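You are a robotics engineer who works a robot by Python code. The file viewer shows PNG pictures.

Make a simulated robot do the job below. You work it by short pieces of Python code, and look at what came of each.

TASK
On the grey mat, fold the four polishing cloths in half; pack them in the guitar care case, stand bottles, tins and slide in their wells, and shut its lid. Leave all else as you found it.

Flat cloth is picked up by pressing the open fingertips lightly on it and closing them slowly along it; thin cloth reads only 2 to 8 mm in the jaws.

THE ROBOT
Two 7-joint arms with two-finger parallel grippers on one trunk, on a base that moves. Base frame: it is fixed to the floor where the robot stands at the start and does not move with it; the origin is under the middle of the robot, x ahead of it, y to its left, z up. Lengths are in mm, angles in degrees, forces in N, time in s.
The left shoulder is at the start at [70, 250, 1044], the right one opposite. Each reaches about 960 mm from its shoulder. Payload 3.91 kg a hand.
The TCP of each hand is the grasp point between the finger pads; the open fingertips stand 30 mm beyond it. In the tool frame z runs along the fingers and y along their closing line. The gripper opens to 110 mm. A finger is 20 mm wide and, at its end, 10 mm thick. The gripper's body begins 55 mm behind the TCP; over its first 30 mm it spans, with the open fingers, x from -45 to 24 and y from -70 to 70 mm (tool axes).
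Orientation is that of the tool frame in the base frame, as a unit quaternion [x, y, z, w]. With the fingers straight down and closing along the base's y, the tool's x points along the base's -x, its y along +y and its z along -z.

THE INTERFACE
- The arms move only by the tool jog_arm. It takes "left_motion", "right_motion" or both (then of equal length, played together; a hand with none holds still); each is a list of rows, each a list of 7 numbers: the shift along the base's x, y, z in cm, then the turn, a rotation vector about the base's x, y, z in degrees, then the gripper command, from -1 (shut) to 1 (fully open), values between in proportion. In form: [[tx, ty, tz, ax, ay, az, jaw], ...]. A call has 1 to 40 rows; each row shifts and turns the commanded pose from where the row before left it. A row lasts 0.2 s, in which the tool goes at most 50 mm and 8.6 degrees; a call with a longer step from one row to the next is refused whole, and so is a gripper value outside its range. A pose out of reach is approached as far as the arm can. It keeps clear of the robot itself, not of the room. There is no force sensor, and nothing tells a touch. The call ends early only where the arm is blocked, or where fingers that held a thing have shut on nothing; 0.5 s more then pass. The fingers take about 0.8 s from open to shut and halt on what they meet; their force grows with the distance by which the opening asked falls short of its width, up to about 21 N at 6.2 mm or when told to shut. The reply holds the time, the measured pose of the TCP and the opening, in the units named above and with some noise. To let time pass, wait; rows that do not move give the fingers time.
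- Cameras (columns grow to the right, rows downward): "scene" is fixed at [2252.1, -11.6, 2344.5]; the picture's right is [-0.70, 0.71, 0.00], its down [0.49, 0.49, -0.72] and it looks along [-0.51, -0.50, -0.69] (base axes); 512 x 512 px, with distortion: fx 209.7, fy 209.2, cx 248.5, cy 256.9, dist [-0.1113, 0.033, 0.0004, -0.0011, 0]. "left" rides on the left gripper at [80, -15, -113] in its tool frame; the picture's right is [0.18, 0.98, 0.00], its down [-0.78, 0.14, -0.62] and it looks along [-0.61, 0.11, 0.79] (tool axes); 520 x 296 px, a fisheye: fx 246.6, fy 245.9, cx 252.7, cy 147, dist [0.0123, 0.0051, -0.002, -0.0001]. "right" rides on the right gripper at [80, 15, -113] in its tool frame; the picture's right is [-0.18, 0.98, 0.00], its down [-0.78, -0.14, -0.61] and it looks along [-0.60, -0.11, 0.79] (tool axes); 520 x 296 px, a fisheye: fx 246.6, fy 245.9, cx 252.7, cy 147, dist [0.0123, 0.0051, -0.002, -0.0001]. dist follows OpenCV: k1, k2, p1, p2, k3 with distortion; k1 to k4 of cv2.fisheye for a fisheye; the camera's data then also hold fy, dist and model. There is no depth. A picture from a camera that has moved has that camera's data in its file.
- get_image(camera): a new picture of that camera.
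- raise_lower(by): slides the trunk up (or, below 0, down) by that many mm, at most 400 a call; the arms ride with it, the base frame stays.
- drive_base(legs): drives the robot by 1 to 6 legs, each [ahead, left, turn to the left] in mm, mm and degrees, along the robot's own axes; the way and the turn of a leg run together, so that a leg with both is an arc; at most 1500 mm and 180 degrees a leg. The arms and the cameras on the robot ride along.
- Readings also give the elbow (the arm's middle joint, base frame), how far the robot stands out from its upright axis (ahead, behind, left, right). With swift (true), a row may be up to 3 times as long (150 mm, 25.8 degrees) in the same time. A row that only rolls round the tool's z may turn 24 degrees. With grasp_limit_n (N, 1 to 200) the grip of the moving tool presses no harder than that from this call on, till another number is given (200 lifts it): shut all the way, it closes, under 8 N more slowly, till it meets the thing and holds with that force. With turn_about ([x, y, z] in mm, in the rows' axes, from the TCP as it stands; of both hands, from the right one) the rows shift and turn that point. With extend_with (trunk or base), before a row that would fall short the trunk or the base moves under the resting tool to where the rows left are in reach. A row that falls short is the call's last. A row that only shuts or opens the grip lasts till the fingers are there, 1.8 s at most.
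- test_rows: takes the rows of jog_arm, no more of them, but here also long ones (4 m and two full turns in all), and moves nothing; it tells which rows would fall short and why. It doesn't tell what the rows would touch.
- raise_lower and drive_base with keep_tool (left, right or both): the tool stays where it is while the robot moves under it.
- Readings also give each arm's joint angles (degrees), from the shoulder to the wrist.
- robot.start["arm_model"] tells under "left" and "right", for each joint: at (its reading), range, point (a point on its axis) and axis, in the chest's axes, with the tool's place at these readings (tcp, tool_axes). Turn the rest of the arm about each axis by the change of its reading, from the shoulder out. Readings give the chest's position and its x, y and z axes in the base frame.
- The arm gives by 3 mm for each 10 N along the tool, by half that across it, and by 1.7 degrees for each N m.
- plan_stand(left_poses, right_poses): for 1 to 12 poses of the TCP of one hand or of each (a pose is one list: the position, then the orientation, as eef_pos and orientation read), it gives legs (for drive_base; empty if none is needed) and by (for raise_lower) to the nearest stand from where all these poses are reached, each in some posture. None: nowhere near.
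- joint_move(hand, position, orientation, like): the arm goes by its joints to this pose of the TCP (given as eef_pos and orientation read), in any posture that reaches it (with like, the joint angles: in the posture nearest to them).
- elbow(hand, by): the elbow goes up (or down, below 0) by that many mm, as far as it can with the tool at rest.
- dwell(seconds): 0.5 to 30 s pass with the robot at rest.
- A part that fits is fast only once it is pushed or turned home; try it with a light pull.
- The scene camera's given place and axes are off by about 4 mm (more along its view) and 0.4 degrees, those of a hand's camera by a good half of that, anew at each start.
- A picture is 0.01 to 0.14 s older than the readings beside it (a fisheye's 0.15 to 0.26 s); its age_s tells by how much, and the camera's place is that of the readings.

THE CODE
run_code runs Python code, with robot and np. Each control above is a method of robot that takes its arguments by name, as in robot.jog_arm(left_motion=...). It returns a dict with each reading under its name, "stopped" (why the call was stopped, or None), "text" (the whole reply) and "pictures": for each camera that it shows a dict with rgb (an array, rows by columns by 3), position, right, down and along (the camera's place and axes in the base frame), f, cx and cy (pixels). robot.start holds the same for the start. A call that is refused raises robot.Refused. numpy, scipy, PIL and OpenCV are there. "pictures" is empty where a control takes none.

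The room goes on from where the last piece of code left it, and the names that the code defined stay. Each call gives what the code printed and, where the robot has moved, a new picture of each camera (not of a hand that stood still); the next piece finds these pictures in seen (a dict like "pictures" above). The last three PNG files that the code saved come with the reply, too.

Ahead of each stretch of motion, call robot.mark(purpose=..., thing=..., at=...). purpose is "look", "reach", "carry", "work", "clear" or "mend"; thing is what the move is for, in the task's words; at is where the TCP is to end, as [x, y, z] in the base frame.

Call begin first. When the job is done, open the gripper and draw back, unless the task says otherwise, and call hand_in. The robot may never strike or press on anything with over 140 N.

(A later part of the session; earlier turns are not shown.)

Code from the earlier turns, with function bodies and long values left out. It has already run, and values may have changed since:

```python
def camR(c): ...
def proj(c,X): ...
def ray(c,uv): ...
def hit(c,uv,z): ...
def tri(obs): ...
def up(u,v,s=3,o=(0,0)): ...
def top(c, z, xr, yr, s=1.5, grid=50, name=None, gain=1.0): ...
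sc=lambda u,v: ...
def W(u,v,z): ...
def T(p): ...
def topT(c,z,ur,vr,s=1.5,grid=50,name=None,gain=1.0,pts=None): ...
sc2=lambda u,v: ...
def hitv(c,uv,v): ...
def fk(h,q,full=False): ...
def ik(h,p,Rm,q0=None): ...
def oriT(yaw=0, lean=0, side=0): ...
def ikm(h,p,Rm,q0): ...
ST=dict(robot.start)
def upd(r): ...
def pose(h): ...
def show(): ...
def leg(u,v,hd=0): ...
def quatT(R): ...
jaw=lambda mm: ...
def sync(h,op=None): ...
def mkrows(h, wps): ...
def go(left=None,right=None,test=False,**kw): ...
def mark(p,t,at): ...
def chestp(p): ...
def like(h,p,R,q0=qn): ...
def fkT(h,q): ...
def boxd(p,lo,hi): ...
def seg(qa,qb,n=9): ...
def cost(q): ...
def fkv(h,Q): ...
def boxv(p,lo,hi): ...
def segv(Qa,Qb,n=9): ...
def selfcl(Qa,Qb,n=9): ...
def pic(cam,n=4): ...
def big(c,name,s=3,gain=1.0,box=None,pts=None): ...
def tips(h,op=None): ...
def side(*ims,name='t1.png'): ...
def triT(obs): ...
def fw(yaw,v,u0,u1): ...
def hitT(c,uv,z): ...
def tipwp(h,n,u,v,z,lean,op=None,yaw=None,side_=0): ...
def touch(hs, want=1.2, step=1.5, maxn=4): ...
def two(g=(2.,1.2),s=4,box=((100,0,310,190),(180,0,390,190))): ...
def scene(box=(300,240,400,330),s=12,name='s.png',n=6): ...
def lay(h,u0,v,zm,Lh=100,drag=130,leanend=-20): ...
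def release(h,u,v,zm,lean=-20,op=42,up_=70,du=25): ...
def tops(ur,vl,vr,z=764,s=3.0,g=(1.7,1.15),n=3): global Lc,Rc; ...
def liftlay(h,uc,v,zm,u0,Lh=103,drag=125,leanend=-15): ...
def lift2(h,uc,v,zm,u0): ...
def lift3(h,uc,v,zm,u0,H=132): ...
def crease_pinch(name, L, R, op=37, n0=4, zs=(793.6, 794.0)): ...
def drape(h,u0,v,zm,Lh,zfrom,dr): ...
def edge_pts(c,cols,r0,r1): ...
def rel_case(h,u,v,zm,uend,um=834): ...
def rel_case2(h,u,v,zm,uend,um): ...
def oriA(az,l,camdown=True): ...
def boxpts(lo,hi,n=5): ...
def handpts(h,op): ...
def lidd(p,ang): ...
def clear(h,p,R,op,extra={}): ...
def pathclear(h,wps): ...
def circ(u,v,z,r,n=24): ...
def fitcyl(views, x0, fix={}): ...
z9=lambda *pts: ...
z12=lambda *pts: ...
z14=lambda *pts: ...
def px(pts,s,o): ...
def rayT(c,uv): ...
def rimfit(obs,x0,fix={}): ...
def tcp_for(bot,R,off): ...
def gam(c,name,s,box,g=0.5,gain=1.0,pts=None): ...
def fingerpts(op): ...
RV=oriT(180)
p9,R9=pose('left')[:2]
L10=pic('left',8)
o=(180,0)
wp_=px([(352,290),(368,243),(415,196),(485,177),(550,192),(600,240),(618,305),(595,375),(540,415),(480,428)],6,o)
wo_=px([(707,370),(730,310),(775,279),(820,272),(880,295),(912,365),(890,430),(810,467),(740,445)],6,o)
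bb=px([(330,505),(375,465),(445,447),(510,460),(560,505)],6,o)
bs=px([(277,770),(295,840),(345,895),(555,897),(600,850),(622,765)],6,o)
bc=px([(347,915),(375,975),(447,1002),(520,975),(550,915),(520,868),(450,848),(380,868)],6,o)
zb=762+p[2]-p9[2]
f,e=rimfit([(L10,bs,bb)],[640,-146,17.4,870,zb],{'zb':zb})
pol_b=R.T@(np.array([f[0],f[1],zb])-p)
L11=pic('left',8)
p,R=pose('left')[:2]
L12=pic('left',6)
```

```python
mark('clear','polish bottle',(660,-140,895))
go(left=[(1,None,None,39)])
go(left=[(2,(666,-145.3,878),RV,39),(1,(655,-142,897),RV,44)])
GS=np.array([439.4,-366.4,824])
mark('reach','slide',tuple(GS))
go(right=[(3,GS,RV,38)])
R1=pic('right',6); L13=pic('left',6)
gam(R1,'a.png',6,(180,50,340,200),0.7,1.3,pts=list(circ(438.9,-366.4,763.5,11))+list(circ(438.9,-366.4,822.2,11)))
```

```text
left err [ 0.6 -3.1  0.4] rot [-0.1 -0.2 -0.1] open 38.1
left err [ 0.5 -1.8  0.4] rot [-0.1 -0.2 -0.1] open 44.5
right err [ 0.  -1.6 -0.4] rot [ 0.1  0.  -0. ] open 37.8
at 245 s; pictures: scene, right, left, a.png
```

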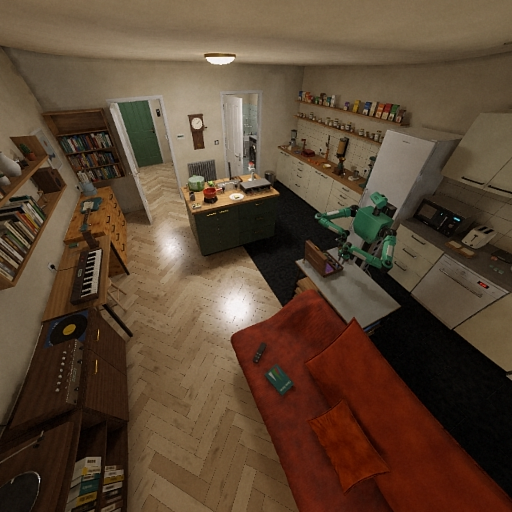

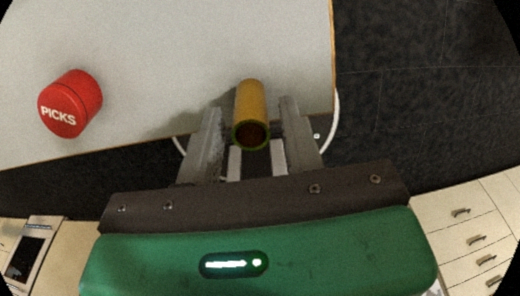

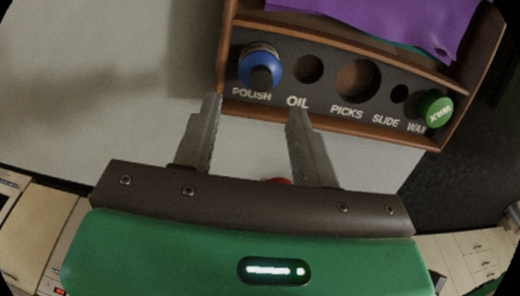

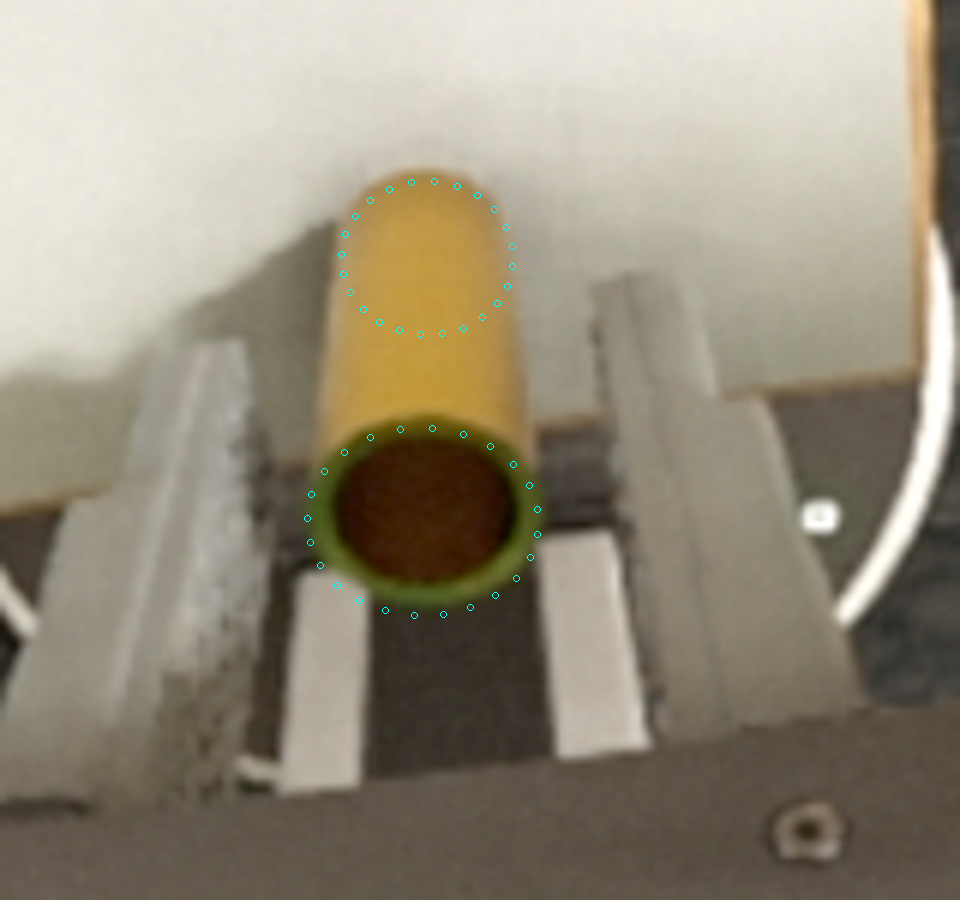

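```python
go(right=[(1,None,None,0)],grasp_limit_n=10)
R2=pic('right',6); pr2,_=pose('right')[:2]
RK=oriT(210)
wr=[(1,GS+np.array([2,0,25]),RV,0),(2,(480,-375,883),RV,0),(3,(600,-350,887),RV,0),(2,(646,-306,885),RV,0)]
wl=[(4,(540,-115,897),oriT(195),58),(2,(498,-145,890),oriT(205),64),(2,(474,-212,864),RK,66)]
go(left=wl,right=wr,test=True)
```

```text
right err [-0.3 -1.5  0.1] rot [ 0.1  0.1 -0. ] open 22.7
{'left_motion': (8, np.float64(4.4), np.float64(5.0)), 'right_motion': (8, np.float64(4.7), np.float64(0.0))}
every row is in reach
at 246 s; pictures: scene, right
```

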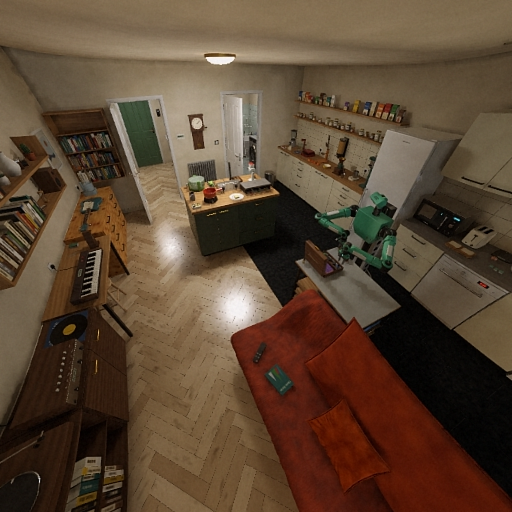

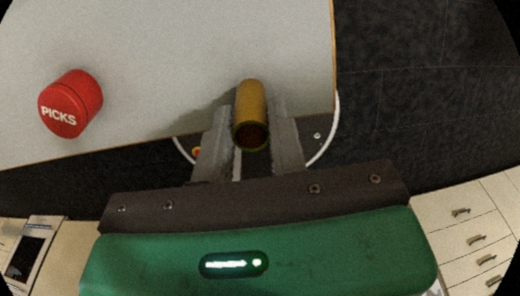

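```python
mark('carry','slide',(671.5,-305.5,830))
go(left=wl,right=wr)
show()
R3=pic('right',8); L14=pic('left',6)
gam(R3,'a.png',7,(160,10,330,170),0.6,1.8,pts=list(circ(671.5,-304.5,786,12.5)))
gam(L14,'b.png',6,(180,30,340,180),0.8,1.2,pts=list(circ(472.7,-214.8,762,24.5))+list(circ(472.7,-214.8,798.5,24.5)))
```

```text
left err [-0.2 -2.5  0.3] rot [ 0.3 -0.1  0.1] open 64.3
right err [-0.  -1.9  0. ] rot [-0.   0.2 -0. ] open 22.7
left [ 473.8 -214.5  864.3] z [ 0.002  0.005 -1.   ] x [0.86 0.5  0.  ] open 64.3 q [70, 35, -82, 132, -105, 98, 125] elb [ 482.9  152.  1009.9]
right [ 646.  -307.9  885. ] z [-0.004 -0.001 -1.   ] x [ 1. -0. -0.] open 22.7 q [80, 17, -85, 96, -99, 93, 77] elb [ 541.8 -663.9 1059.8]
base [  90.8 -313. ] -0.4 chest z 1122.3 t 248.1
at 248 s; pictures: scene, right, left, a.png, b.png
```

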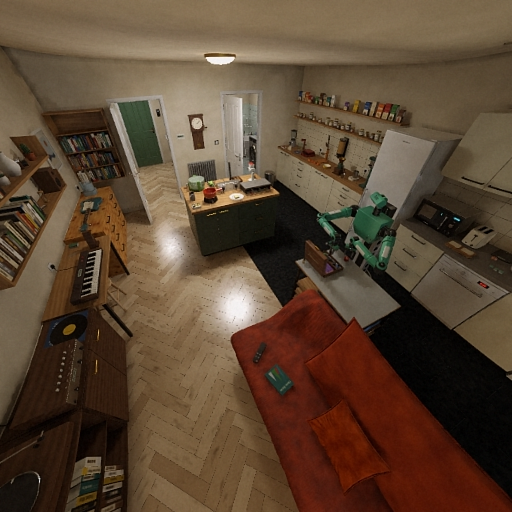

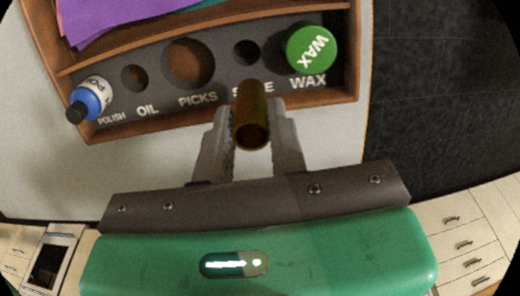

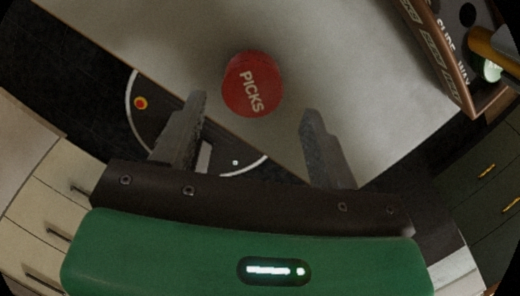

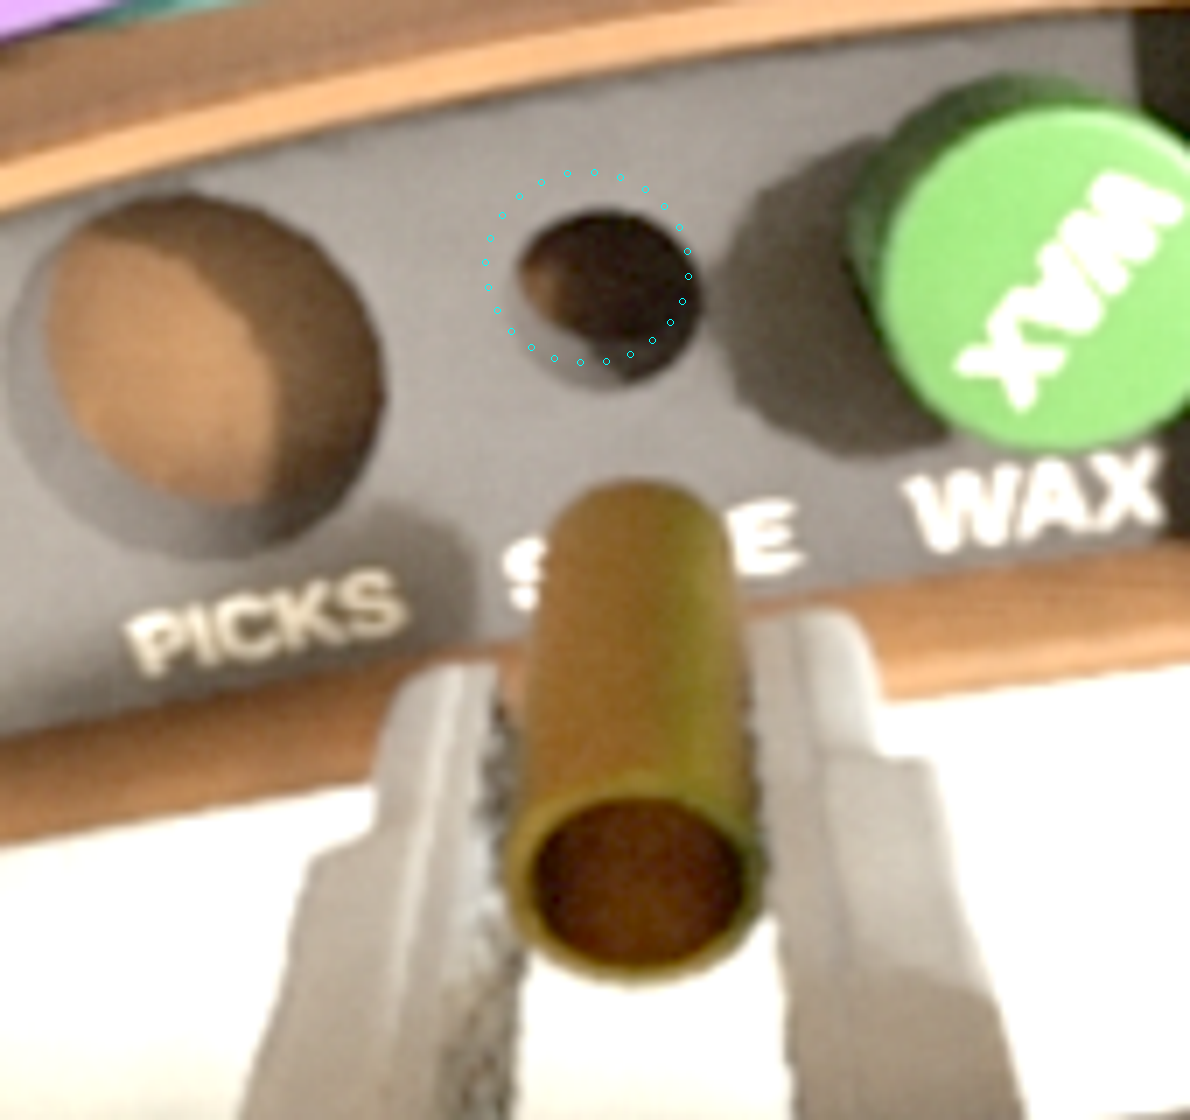

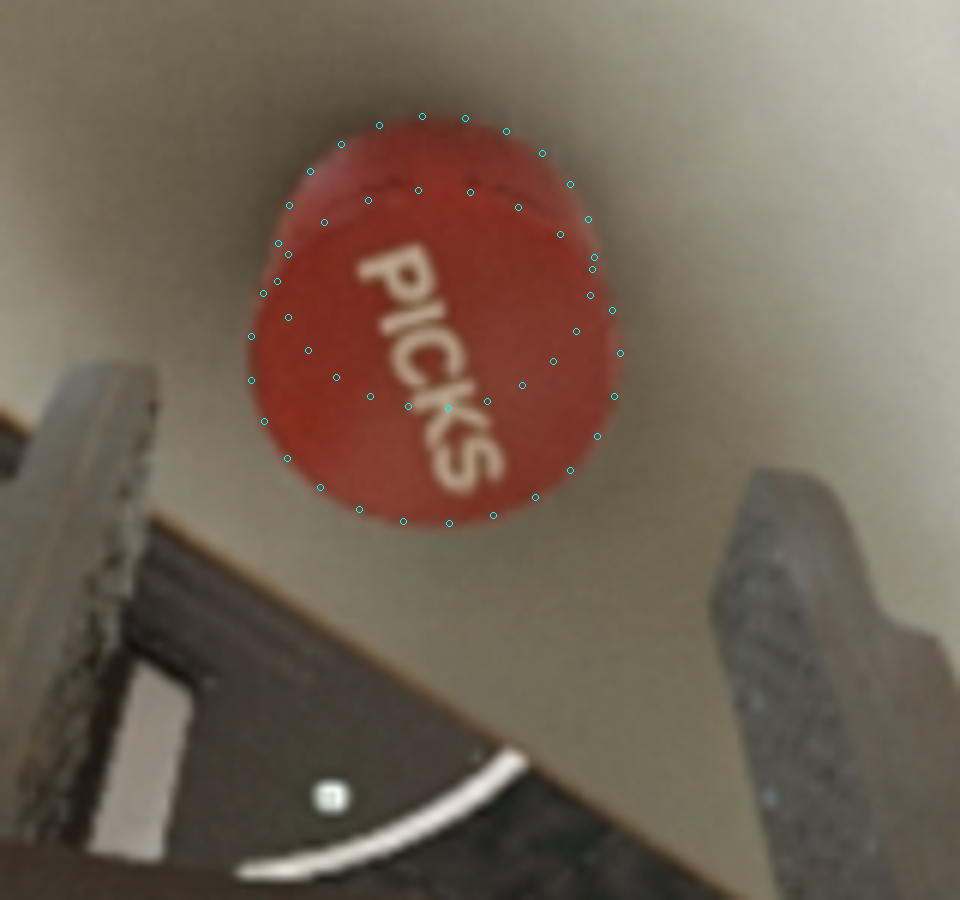

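```python
o=(160,10)
wsr=px([(514,275),(535,235),(575,211),(615,207),(665,225),(697,265),(704,305),(685,355),(645,383),(605,391),(555,375)],7,o)
wkr=px([(8,370),(40,270),(110,207),(190,192),(280,220),(355,295),(387,390),(360,485),(290,545),(210,560),(110,535),(40,470)],7,o)
for z in (784,786,788): print(z,rimfit([(R3,wsr,[])],[668,-306,12,z,0],{'zt':z,'zb':0}),rimfit([(R3,wkr,[])],[668,-250,26,z,0],{'zt':z,'zb':0}))
st=px([(503,875),(525,820),(580,783),(640,773),(705,788),(752,830),(768,880),(745,938),(690,975),(630,986),(565,968),(520,925)],7,o)
sb=px([(545,535),(580,495),(637,480),(690,492),(725,530)],7,o)
p,R=pose('right')[:2]
zb=763.5+p[2]-pr2[2]
f,e=rimfit([(R3,st,sb)],[646,-306,11.3,zb+59,zb],{'zb':zb}); print(f,e,p)
f2,e=rimfit([(R3,st,sb)],[646,-306,11.3,zb+59,zb],{'r':11.4}); print(f2,e)
print(rimfit([(R3,st,[])],[646,-306,11.3,zb+59,zb],{'zb':zb,'zt':zb+59}),rimfit([(R3,[],sb)],[646,-306,11.3,zb+59,zb],{'zb':zb,'zt':0,'r':11.3}))
sl_b=R.T@(np.array([f[0],f[1],zb])-p); print(sl_b)
```

```text
784 (array([ 666.5, -306. ,   12.2,  784. ,    0. ]), 0.17) (array([ 666.5, -251. ,   25.7,  784. ,    0. ]), 0.68)
786 (array([ 667.1, -306.1,   12.1,  786. ,    0. ]), 0.16) (array([ 667.1, -251.6,   25.5,  786. ,    0. ]), 0.68)
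788 (array([ 667.6, -306.3,   12. ,  788. ,    0. ]), 0.16) (array([ 667.7, -252.3,   25.3,  788. ,    0. ]), 0.67)
[ 647.2 -306.7   10.5  884.2  824.4] 0.31 [ 645.97566766 -307.93950184  885.        ]
[ 640.8 -305.4   11.4  875.1  810.5] 0.33
(array([ 646.6, -306.6,   10.6,  883.4,  824.4]), 0.15) (array([ 646.3, -306.3,   11.3,    0. ,  824.4]), 0.28)
[ 1.46247573 -1.28418265 60.59379006]
at 248 s; pictures: none, as the robot has not moved
```

```python
go(right=[(1,(663,-305.6,879),RV,0),(2,(666.4,-305.6,852.5),RV,0)])
R4=pic('right',8); L15=pic('left',6)
p,R=pose('right')[:2]; print(p, p+R@sl_b)
gam(R4,'a.png',12,(205,50,295,120),0.6,1.8,pts=list(circ(667.2,-306.2,786.5,12.1)))
gam(L15,'b.png',8,(420,0,520,110),0.6,2.0)
```

```text
right err [ 0.3 -1.4  0.8] rot [-0.2  0.2 -0. ] open 22.7
[ 666.7291687 -306.9688349  853.3      ] [ 667.97578559 -305.8484534   792.69813496]
at 249 s; pictures: scene, right, a.png, b.png
```

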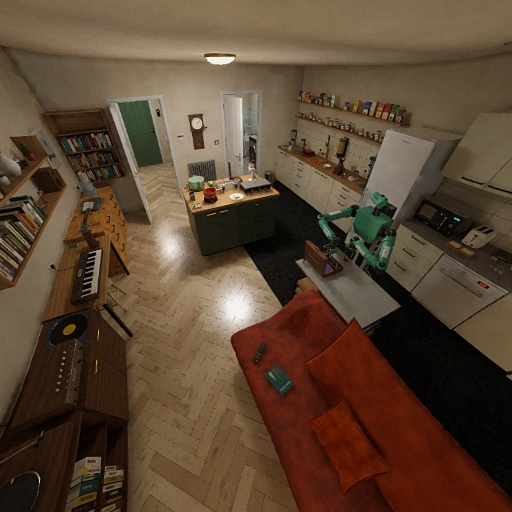

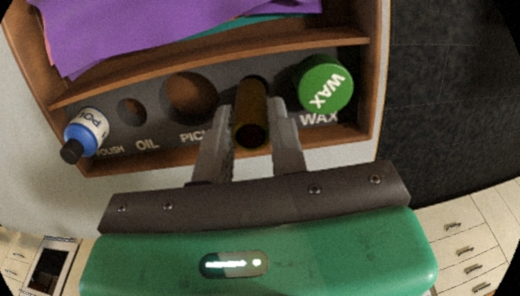

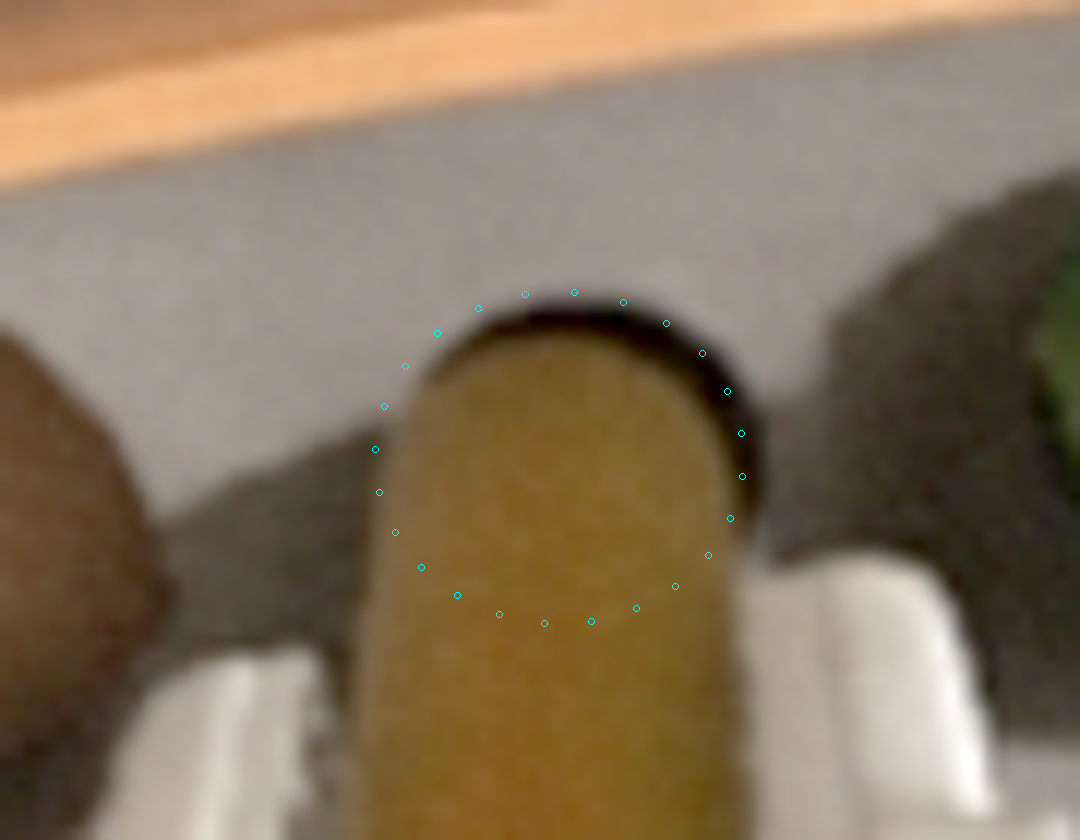

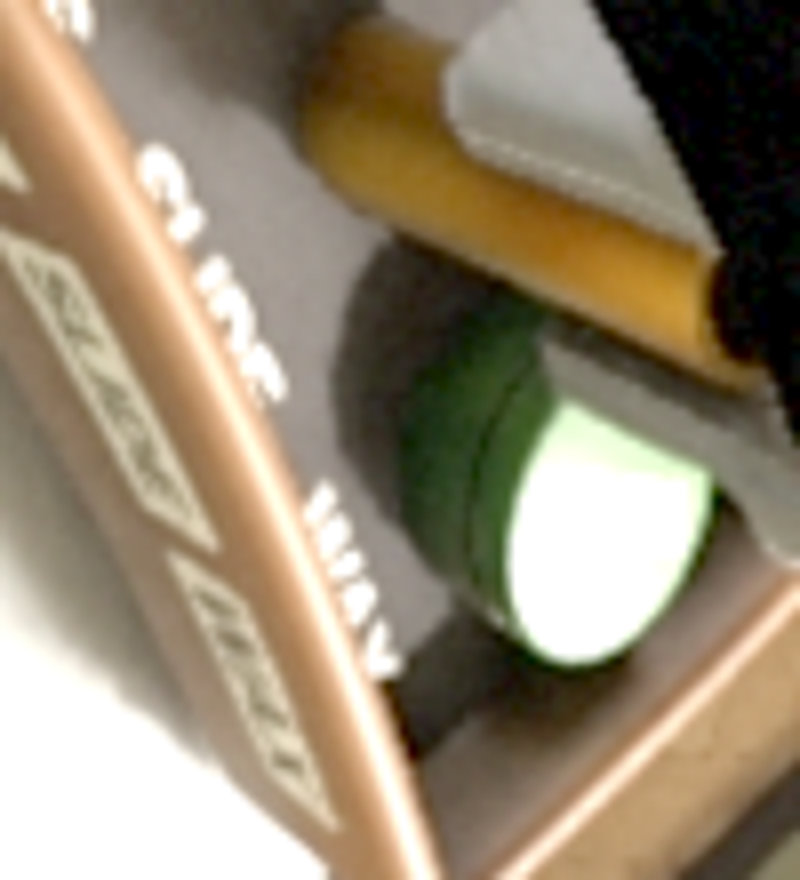

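```python
go(right=[(1,(665.4,-307.1,851),RV,0),(2,(665.4,-307.1,841),RV,0)])
R5=pic('right',8)
p,R=pose('right')[:2]; print(p, p+R@sl_b)
gam(R5,'a.png',9,(205,50,295,160),0.6,1.8)
```

```text
right err [ 0.1 -1.   2.4] rot [ 0.2  0.2 -0. ] open 22.7
[ 665.45442537 -308.10682849  843.4       ] [ 666.75330985 -306.60681639  782.80744091]
at 250 s; pictures: scene, right, a.png
```

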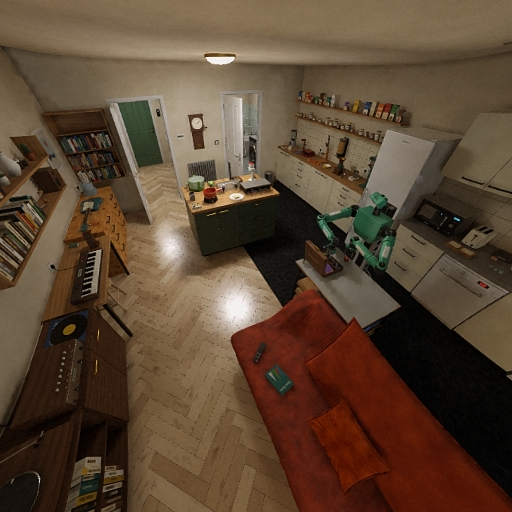

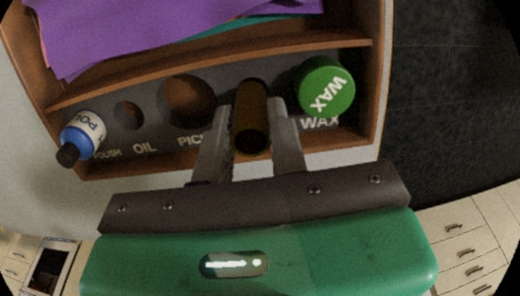

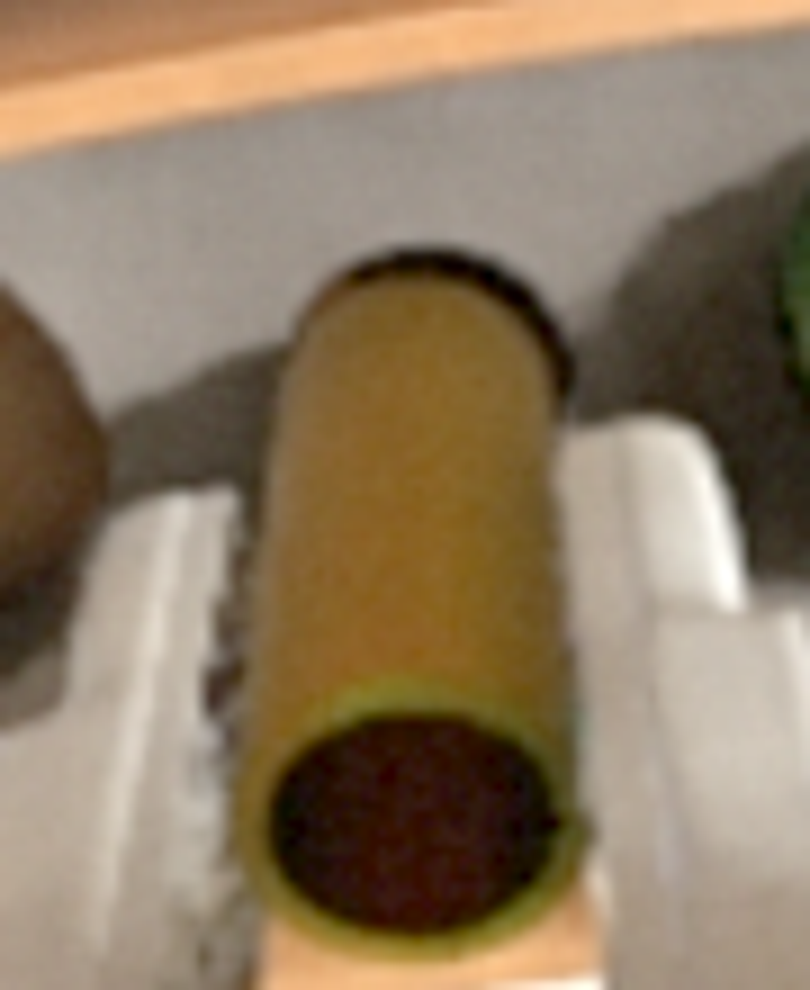

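```python
R5=pic('right',12)
gam(R5,'a.png',18,(225,65,280,110),0.6,2.5)
gam(R5,'b.png',14,(222,115,282,165),0.6,3.0)
gam(R4,'c.png',14,(222,115,282,165),0.6,3.0)
```

```text
at 250 s; pictures: a.png, b.png, c.png
```

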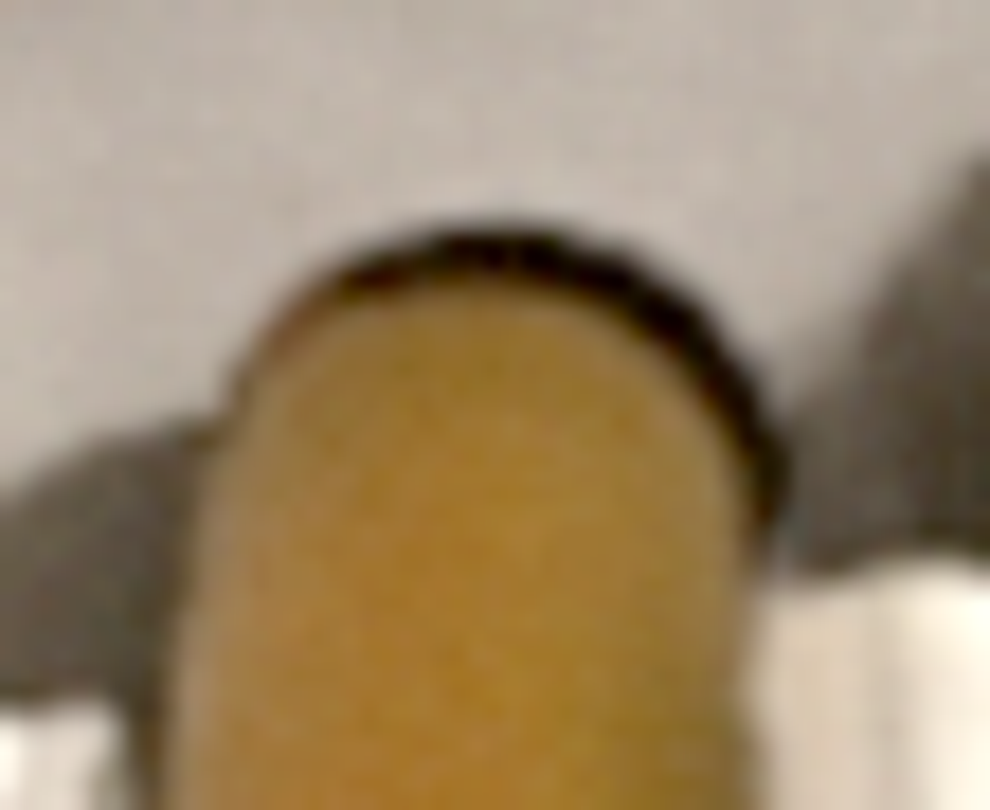

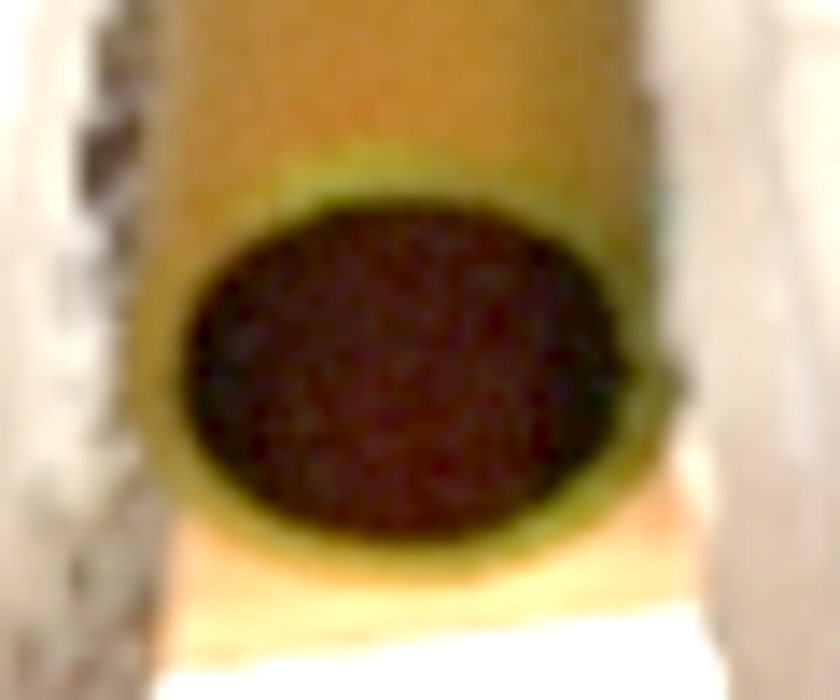

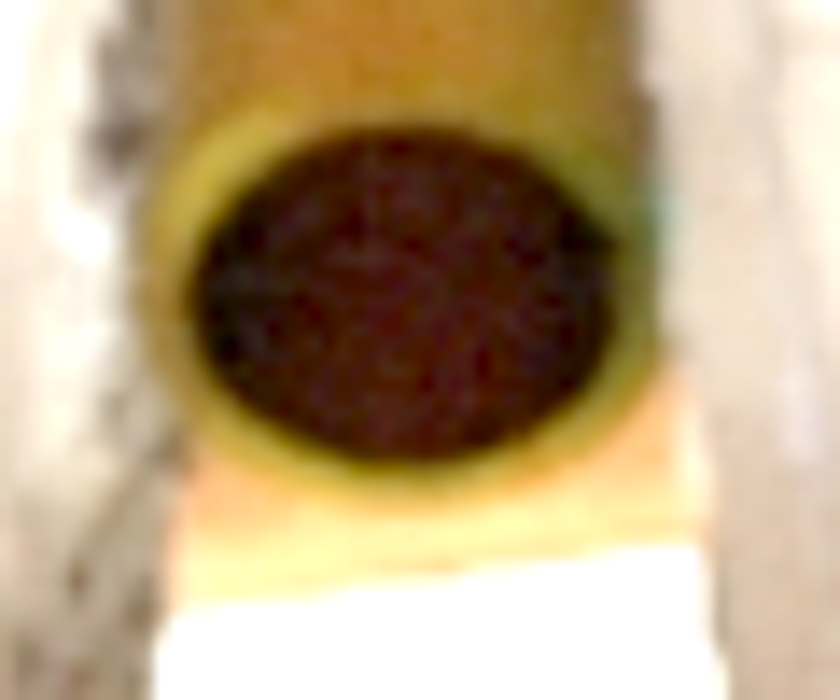

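```python
o=(225,65)
w5=px([(225,410),(270,325),(340,262),(420,228),(500,216),(600,238),(690,295),(760,385),(792,470),(780,540)],18,o)
s5=px([(200,490),(250,390),(320,320),(400,290),(480,281),(570,296),(650,345),(715,425),(745,510)],18,o)
for z in (786,788):
    print(z,rimfit([(R5,w5,[])],[668,-306,12,z,0],{'zt':z,'zb':0}),rimfit([(R5,s5,[])],[668,-306,11,z,0],{'zt':z,'zb':0}),rimfit([(R5,s5,[])],[668,-306,11,z,0],{'zt':z,'zb':0,'r':11}))
o=(222,115)
i5=px([(180,370),(215,280),(300,215),(410,195),(520,215),(595,280),(622,370),(590,460),(510,525),(405,545),(290,520),(210,455)],14,o)
i4=px([(188,300),(220,215),(300,150),(405,122),(510,142),(585,205),(615,290),(585,380),(510,442),(405,465),(295,442),(215,380)],14,o)
p5=pose('right')[0]
a=rimfit([(R4,i4,[])],[668,-306,9,851,0],{'zt':792.7+59,'zb':0}); print(a)
print(rimfit([(R5,i5,[])],[668,-306,9,851,0],{'r':a[0][2],'zb':0}), p5)
for z in (844,846,848): print(rimfit([(R5,i5,[])],[668,-306,9,851,0],{'zt':z,'zb':0}))
```

```text
786 (array([ 667.2, -308.2,   12. ,  786. ,    0. ]), 0.27) (array([ 665.3, -306.6,   11.5,  786. ,    0. ]), 0.19) (array([ 665.9, -306.8,   11. ,  786. ,    0. ]), 0.49)
788 (array([ 668.1, -308.4,   11.9,  788. ,    0. ]), 0.26) (array([ 666.2, -306.8,   11.3,  788. ,    0. ]), 0.19) (array([ 666.6, -306.9,   11. ,  788. ,    0. ]), 0.37)
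(array([ 667.1, -305.9,    8.6,  851.7,    0. ]), 0.21)
(array([ 666.6, -307.2,    8.6,  848. ,    0. ]), 0.18) [ 665.45442537 -308.10682849  843.4       ]
(array([ 663.7, -306.6,    8.9,  844. ,    0. ]), 0.18)
(array([ 665.1, -306.9,    8.8,  846. ,    0. ]), 0.18)
(array([ 666.6, -307.2,    8.6,  848. ,    0. ]), 0.18)
at 250 s; pictures: none, as the robot has not moved
```

```python
mark('mend','slide',(667,-309.6,827))
go(right=[(1,(665.8,-307.4,845.5),RV,0),(1,(667.1,-308.4,845.5),RV,0),(2,(667.1,-308.4,838),RV,0)])
R6=pic('right',8)
p,R=pose('right')[:2]; print(p)
gam(R6,'a.png',9,(205,50,295,160),0.6,1.8)
```

```text
right err [ 0.  -1.5 -0.5] rot [-0.1  0.3 -0. ] open 22.4
[ 667.1252533  -309.92571112  837.5       ]
at 251 s; pictures: scene, right, a.png
```

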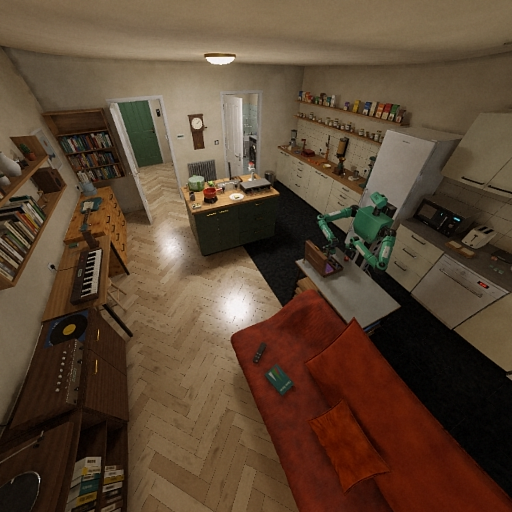

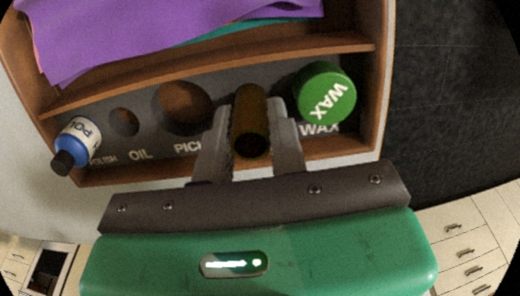

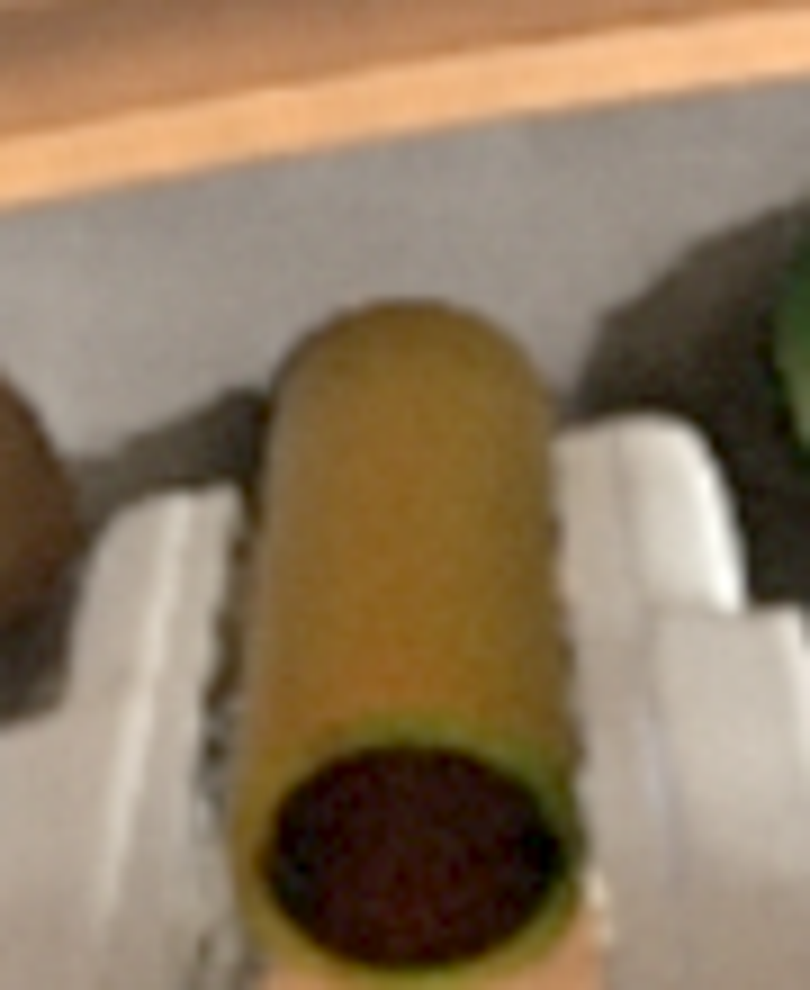

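```python
mark('carry','slide',(667,-309.6,824.5))
go(right=[(3,(667.0,-308.2,825),RV,0)])
R7=pic('right',8)
p,R=pose('right')[:2]; print(p)
gam(R7,'a.png',8,(205,50,295,170),0.6,1.8)
```

```text
right err [-0.2 -1.6 -0.2] rot [-0.2  0.2 -0. ] open 22.4
[ 666.77323124 -309.84773373  824.8       ]
at 252 s; pictures: scene, right, a.png
```

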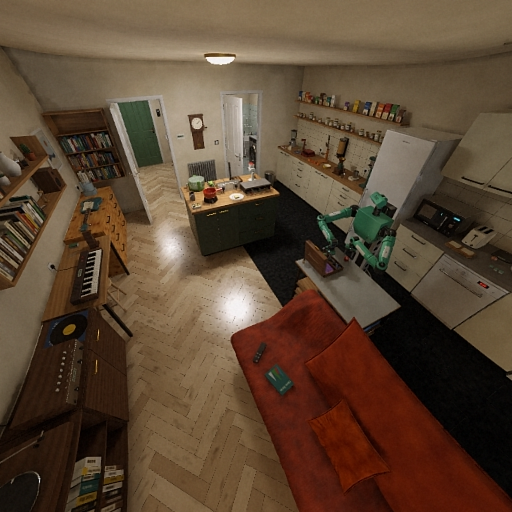

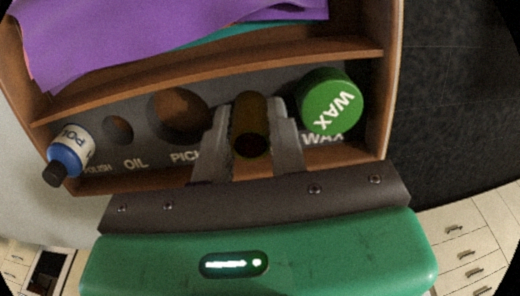

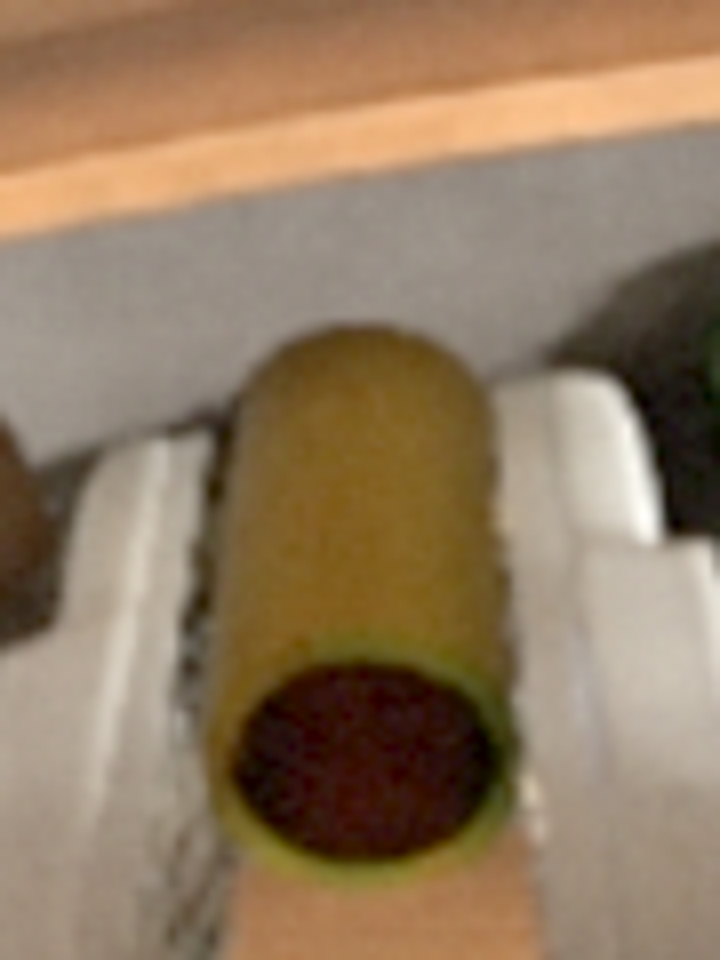

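```python
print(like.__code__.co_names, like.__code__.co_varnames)
print(ST.keys() if hasattr(ST,'keys') else type(ST))
am=robot.start['arm_model']
for j in am['right']['joints'] if 'joints' in am['right'] else am['right']: print(j)
print({k:v for k,v in am['right'].items() if k!='joints'})
print({k:ST[k] for k in ST if k not in('pictures','text')})
SC=pic('scene',6)
for q in [(278,235),(204,257),(232,335),(318,291),(283,303),(330,205)]: print(q,hitT(SC,q,0))
topT(SC,0,(-700,2000),(-2000,800),0.35,250,'a.png',2.0)
```

```text
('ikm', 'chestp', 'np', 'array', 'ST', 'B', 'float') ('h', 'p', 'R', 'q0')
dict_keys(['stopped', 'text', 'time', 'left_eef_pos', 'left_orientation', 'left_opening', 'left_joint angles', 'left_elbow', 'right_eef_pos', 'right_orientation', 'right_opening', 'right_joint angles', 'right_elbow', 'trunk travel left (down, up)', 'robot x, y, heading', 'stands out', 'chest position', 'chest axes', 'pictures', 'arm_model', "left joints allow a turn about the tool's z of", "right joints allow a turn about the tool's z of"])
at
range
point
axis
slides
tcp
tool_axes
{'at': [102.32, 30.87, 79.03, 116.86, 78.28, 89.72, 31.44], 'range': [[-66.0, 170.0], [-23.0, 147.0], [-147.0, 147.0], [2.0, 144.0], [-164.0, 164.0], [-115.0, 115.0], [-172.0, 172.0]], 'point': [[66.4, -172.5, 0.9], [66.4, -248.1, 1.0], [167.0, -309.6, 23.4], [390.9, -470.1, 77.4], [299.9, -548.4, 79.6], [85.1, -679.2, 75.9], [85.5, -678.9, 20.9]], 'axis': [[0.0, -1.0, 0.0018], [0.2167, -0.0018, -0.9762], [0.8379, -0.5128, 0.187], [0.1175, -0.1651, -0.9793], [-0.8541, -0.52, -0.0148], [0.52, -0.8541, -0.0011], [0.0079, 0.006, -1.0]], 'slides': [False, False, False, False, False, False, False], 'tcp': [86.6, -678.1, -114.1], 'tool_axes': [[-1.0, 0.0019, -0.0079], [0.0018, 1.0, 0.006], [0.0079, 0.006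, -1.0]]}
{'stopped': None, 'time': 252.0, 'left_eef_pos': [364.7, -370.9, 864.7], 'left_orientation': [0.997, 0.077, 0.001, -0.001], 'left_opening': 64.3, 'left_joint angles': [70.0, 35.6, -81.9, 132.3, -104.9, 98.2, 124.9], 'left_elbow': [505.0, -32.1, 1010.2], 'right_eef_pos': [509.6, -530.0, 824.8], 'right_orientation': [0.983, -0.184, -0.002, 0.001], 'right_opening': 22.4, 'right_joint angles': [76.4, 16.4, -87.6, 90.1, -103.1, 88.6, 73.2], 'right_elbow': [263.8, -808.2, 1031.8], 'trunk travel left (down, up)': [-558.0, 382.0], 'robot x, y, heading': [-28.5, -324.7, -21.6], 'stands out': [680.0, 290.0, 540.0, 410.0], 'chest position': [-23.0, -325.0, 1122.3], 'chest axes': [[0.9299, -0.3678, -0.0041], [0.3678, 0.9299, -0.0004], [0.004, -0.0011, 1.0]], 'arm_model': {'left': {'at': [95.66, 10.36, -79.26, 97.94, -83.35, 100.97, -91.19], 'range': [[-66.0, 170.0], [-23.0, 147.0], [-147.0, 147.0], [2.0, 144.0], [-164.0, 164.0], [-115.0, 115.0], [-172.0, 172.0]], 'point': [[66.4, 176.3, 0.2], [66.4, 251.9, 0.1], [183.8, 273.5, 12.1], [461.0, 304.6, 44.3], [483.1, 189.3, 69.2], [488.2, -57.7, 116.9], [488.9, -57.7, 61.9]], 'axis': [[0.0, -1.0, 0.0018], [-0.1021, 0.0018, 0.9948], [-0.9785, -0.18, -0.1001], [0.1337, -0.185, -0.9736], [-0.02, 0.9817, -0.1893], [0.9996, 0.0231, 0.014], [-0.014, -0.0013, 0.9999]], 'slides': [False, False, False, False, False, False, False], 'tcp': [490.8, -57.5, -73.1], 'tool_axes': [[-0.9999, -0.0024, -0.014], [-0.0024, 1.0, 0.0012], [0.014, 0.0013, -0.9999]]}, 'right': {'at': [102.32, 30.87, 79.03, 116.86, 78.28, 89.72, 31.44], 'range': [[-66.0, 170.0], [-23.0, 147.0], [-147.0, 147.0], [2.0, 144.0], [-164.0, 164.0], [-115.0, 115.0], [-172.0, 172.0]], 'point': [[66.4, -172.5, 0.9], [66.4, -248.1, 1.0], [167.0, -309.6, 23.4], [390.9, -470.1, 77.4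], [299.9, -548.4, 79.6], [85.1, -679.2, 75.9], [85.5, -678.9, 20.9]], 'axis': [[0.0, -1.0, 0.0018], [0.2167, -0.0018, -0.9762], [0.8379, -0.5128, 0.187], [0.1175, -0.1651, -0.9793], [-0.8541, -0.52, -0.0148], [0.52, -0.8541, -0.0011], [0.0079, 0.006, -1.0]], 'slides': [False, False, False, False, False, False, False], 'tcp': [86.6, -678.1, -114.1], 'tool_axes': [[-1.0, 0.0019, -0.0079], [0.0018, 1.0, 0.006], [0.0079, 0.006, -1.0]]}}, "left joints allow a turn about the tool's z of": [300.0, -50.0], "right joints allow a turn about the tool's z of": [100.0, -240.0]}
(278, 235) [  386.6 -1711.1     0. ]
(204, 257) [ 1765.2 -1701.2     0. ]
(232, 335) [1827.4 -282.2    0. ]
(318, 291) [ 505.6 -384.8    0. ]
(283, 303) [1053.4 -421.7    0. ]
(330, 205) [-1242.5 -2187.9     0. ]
at 252 s; pictures: a.png
```

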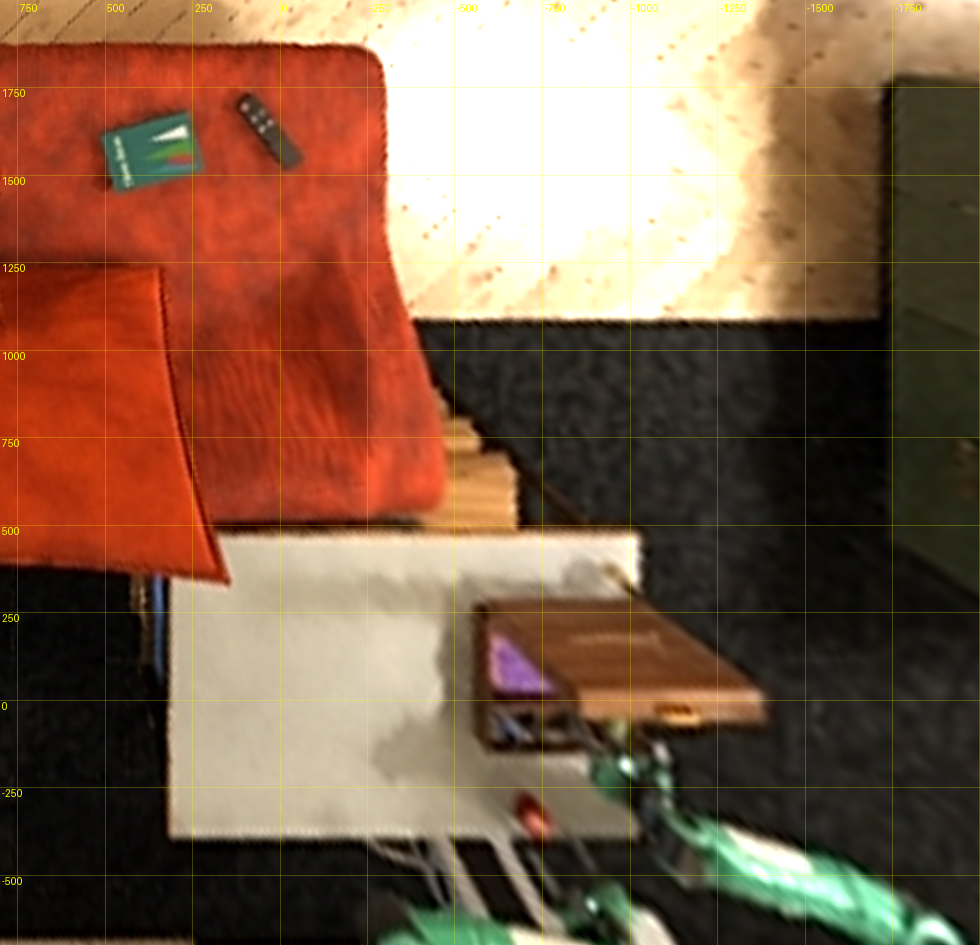

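```python
from scipy.spatial.transform import Rotation as Rot
def Rz(a): return Rot.from_euler('z',a,degrees=True).as_matrix()
def curbase():
    x,y,h=ST['robot x, y, heading']; b=T([x,y,0]); return np.array([b[0],b[1],h+21.2])
print(curbase())
def likeB(h,p,R,base,dz=0,q0=None):
    b0=curbase(); M=Rz(b0[2]-base[2])
    pp=M@(np.array(p,float)-[base[0],base[1],dz])+[b0[0],b0[1],0]
    return like(h,pp,M@R) if q0 is None else like(h,pp,M@R,np.array(q0,float))
def lidpose(a,rad=215,camout=True,az=90,lean=90,v=-392):
    # a: lid angle (0 shut). radial direction e, normal n (toward lid's outer face)
    A=np.radians(a); e=np.array([-np.cos(A),0,np.sin(A)]); n=np.array([np.sin(A),0,np.cos(A)])
    p=np.array([871,v,809])+e*rad+n*19.5
    z=np.array([0,1.,0]); x=e if camout else -e
    b=np.radians(az-90); z2=z*np.cos(b)+e*np.sin(b); x2=x*np.cos(b)-(z*np.sin(b))*(1 if camout else -1)
    return p,np.column_stack([x2,np.cross(z2,x2),z2])
import time
t=time.time()
OILp=np.array([931,-378,812.])
for base in [(500,-760,45),(560,-800,55),(620,-850,65),(700,-900,80),(450,-800,45)]:
    print(base)
    for az in (120,135,150,170):
        R_=oriA(az,45); print('  pick',az,likeB('right',OILp-R_[:,2]*22,R_,base))
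    for az in (45,70,90,120):
        R_=oriA(az,45); print('  put',az,likeB('right',np.array([666,-198,819.])-R_[:,2]*22,R_,base))
print(time.time()-t)
```

```text
[  90.8 -313.    -0.4]
(500, -760, 45)
  pick 120 ([27, 17, -26, 106, -122, 84, 146], 0.0, 25)
  pick 135 ([55, 37, -66, 99, -88, 59, 137], 0.0, 34)
  pick 150 ([59, 34, -69, 91, -77, 67, 119], 0.0, 47)
  pick 170 ([71, 30, -83, 80, -61, 75, 96], 0.0, 39)
  put 45 ([4, -22, -27, 94, -163, 50, 171], 272.7, 1)
  put 70 ([18, -19, -34, 92, -163, 68, 171], 172.6, 1)
  put 90 ([23, -18, -41, 91, -163, 74, 171], 84.9, 1)
  put 120 ([32, -14, -48, 89, -149, 76, 163], 0.0, 8)
(560, -800, 55)
  pick 120 ([18, 12, -17, 114, -133, 89, 149], 0.0, 22)
  pick 135 ([29, 27, -31, 107, -111, 80, 144], 0.0, 28)
  pick 150 ([55, 41, -67, 100, -83, 61, 130], 0.0, 42)
  pick 170 ([63, 37, -74, 90, -69, 71, 107], 0.0, 43)
  put 45 ([4, -22, -22, 93, -163, 44, 171], 297.2, 1)
  put 70 ([18, -20, -28, 90, -163, 64, 171], 199.9, 1)
  put 90 ([24, -18, -35, 89, -163, 72, 171], 113.2, 1)
  put 120 ([30, -15, -43, 89, -157, 76, 167], 0.0, 4)
(620, -850, 65)
  pick 120 ([14, 7, -12, 117, -142, 90, 152], 0.0, 19)
  pick 135 ([21, 19, -20, 112, -123, 86, 147], 0.0, 24)
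  pick 150 ([70, 48, -89, 105, -78, 42, 138], 0.0, 33)
  pick 170 ([58, 41, -68, 95, -74, 68, 116], 0.0, 47)
  put 45 ([8, -22, -17, 87, -163, 38, 171], 319.8, 1)
  put 70 ([21, -21, -22, 84, -163, 58, 171], 222.8, 1)
  put 90 ([27, -18, -29, 84, -163, 68, 171], 136.8, 1)
  put 120 ([32, -16, -38, 85, -163, 74, 171], 0.7, 1)
(700, -900, 80)
  pick 120 ([9, 5, -5, 123, -152, 91, 157], 0.0, 12)
  pick 135 ([13, 13, -7, 119, -135, 91, 150], 0.0, 21)
  pick 150 ([20, 28, -18, 113, -115, 83, 145], 0.0, 26)
  pick 170 ([52, 51, -64, 103, -79, 59, 127], 0.0, 40)
  put 45 ([14, -22, -6, 81, -163, 32, 171], 342.9, 1)
  put 70 ([23, -20, -10, 81, -163, 52, 171], 249.2, 1)
  put 90 ([30, -15, -19, 81, -163, 65, 171], 165.2, 1)
  put 120 ([35, -13, -29, 81, -163, 72, 171], 29.7, 1)
(450, -800, 45)
  pick 120 ([36, 20, -32, 94, -115, 78, 143], 0.0, 29)
  pick 135 ([58, 33, -65, 86, -83, 62, 129], 0.0, 43)
  pick 150 ([64, 29, -71, 77, -72, 70, 111], 0.0, 44)
  pick 170 ([76, 23, -89, 63, -53, 79, 86], 0.0, 36)
  put 45 ([15, -22, -24, 85, -163, 52, 171], 259.4, 1)
  put 70 ([26, -20, -31, 83, -163, 66, 171], 154.3, 1)
  put 90 ([30, -19, -38, 83, -163, 72, 171], 64.5, 1)
  put 120 ([40, -12, -47, 79, -141, 71, 160], 0.0, 11)
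8.689581394195557
at 252 s; pictures: none, as the robot has not moved
```

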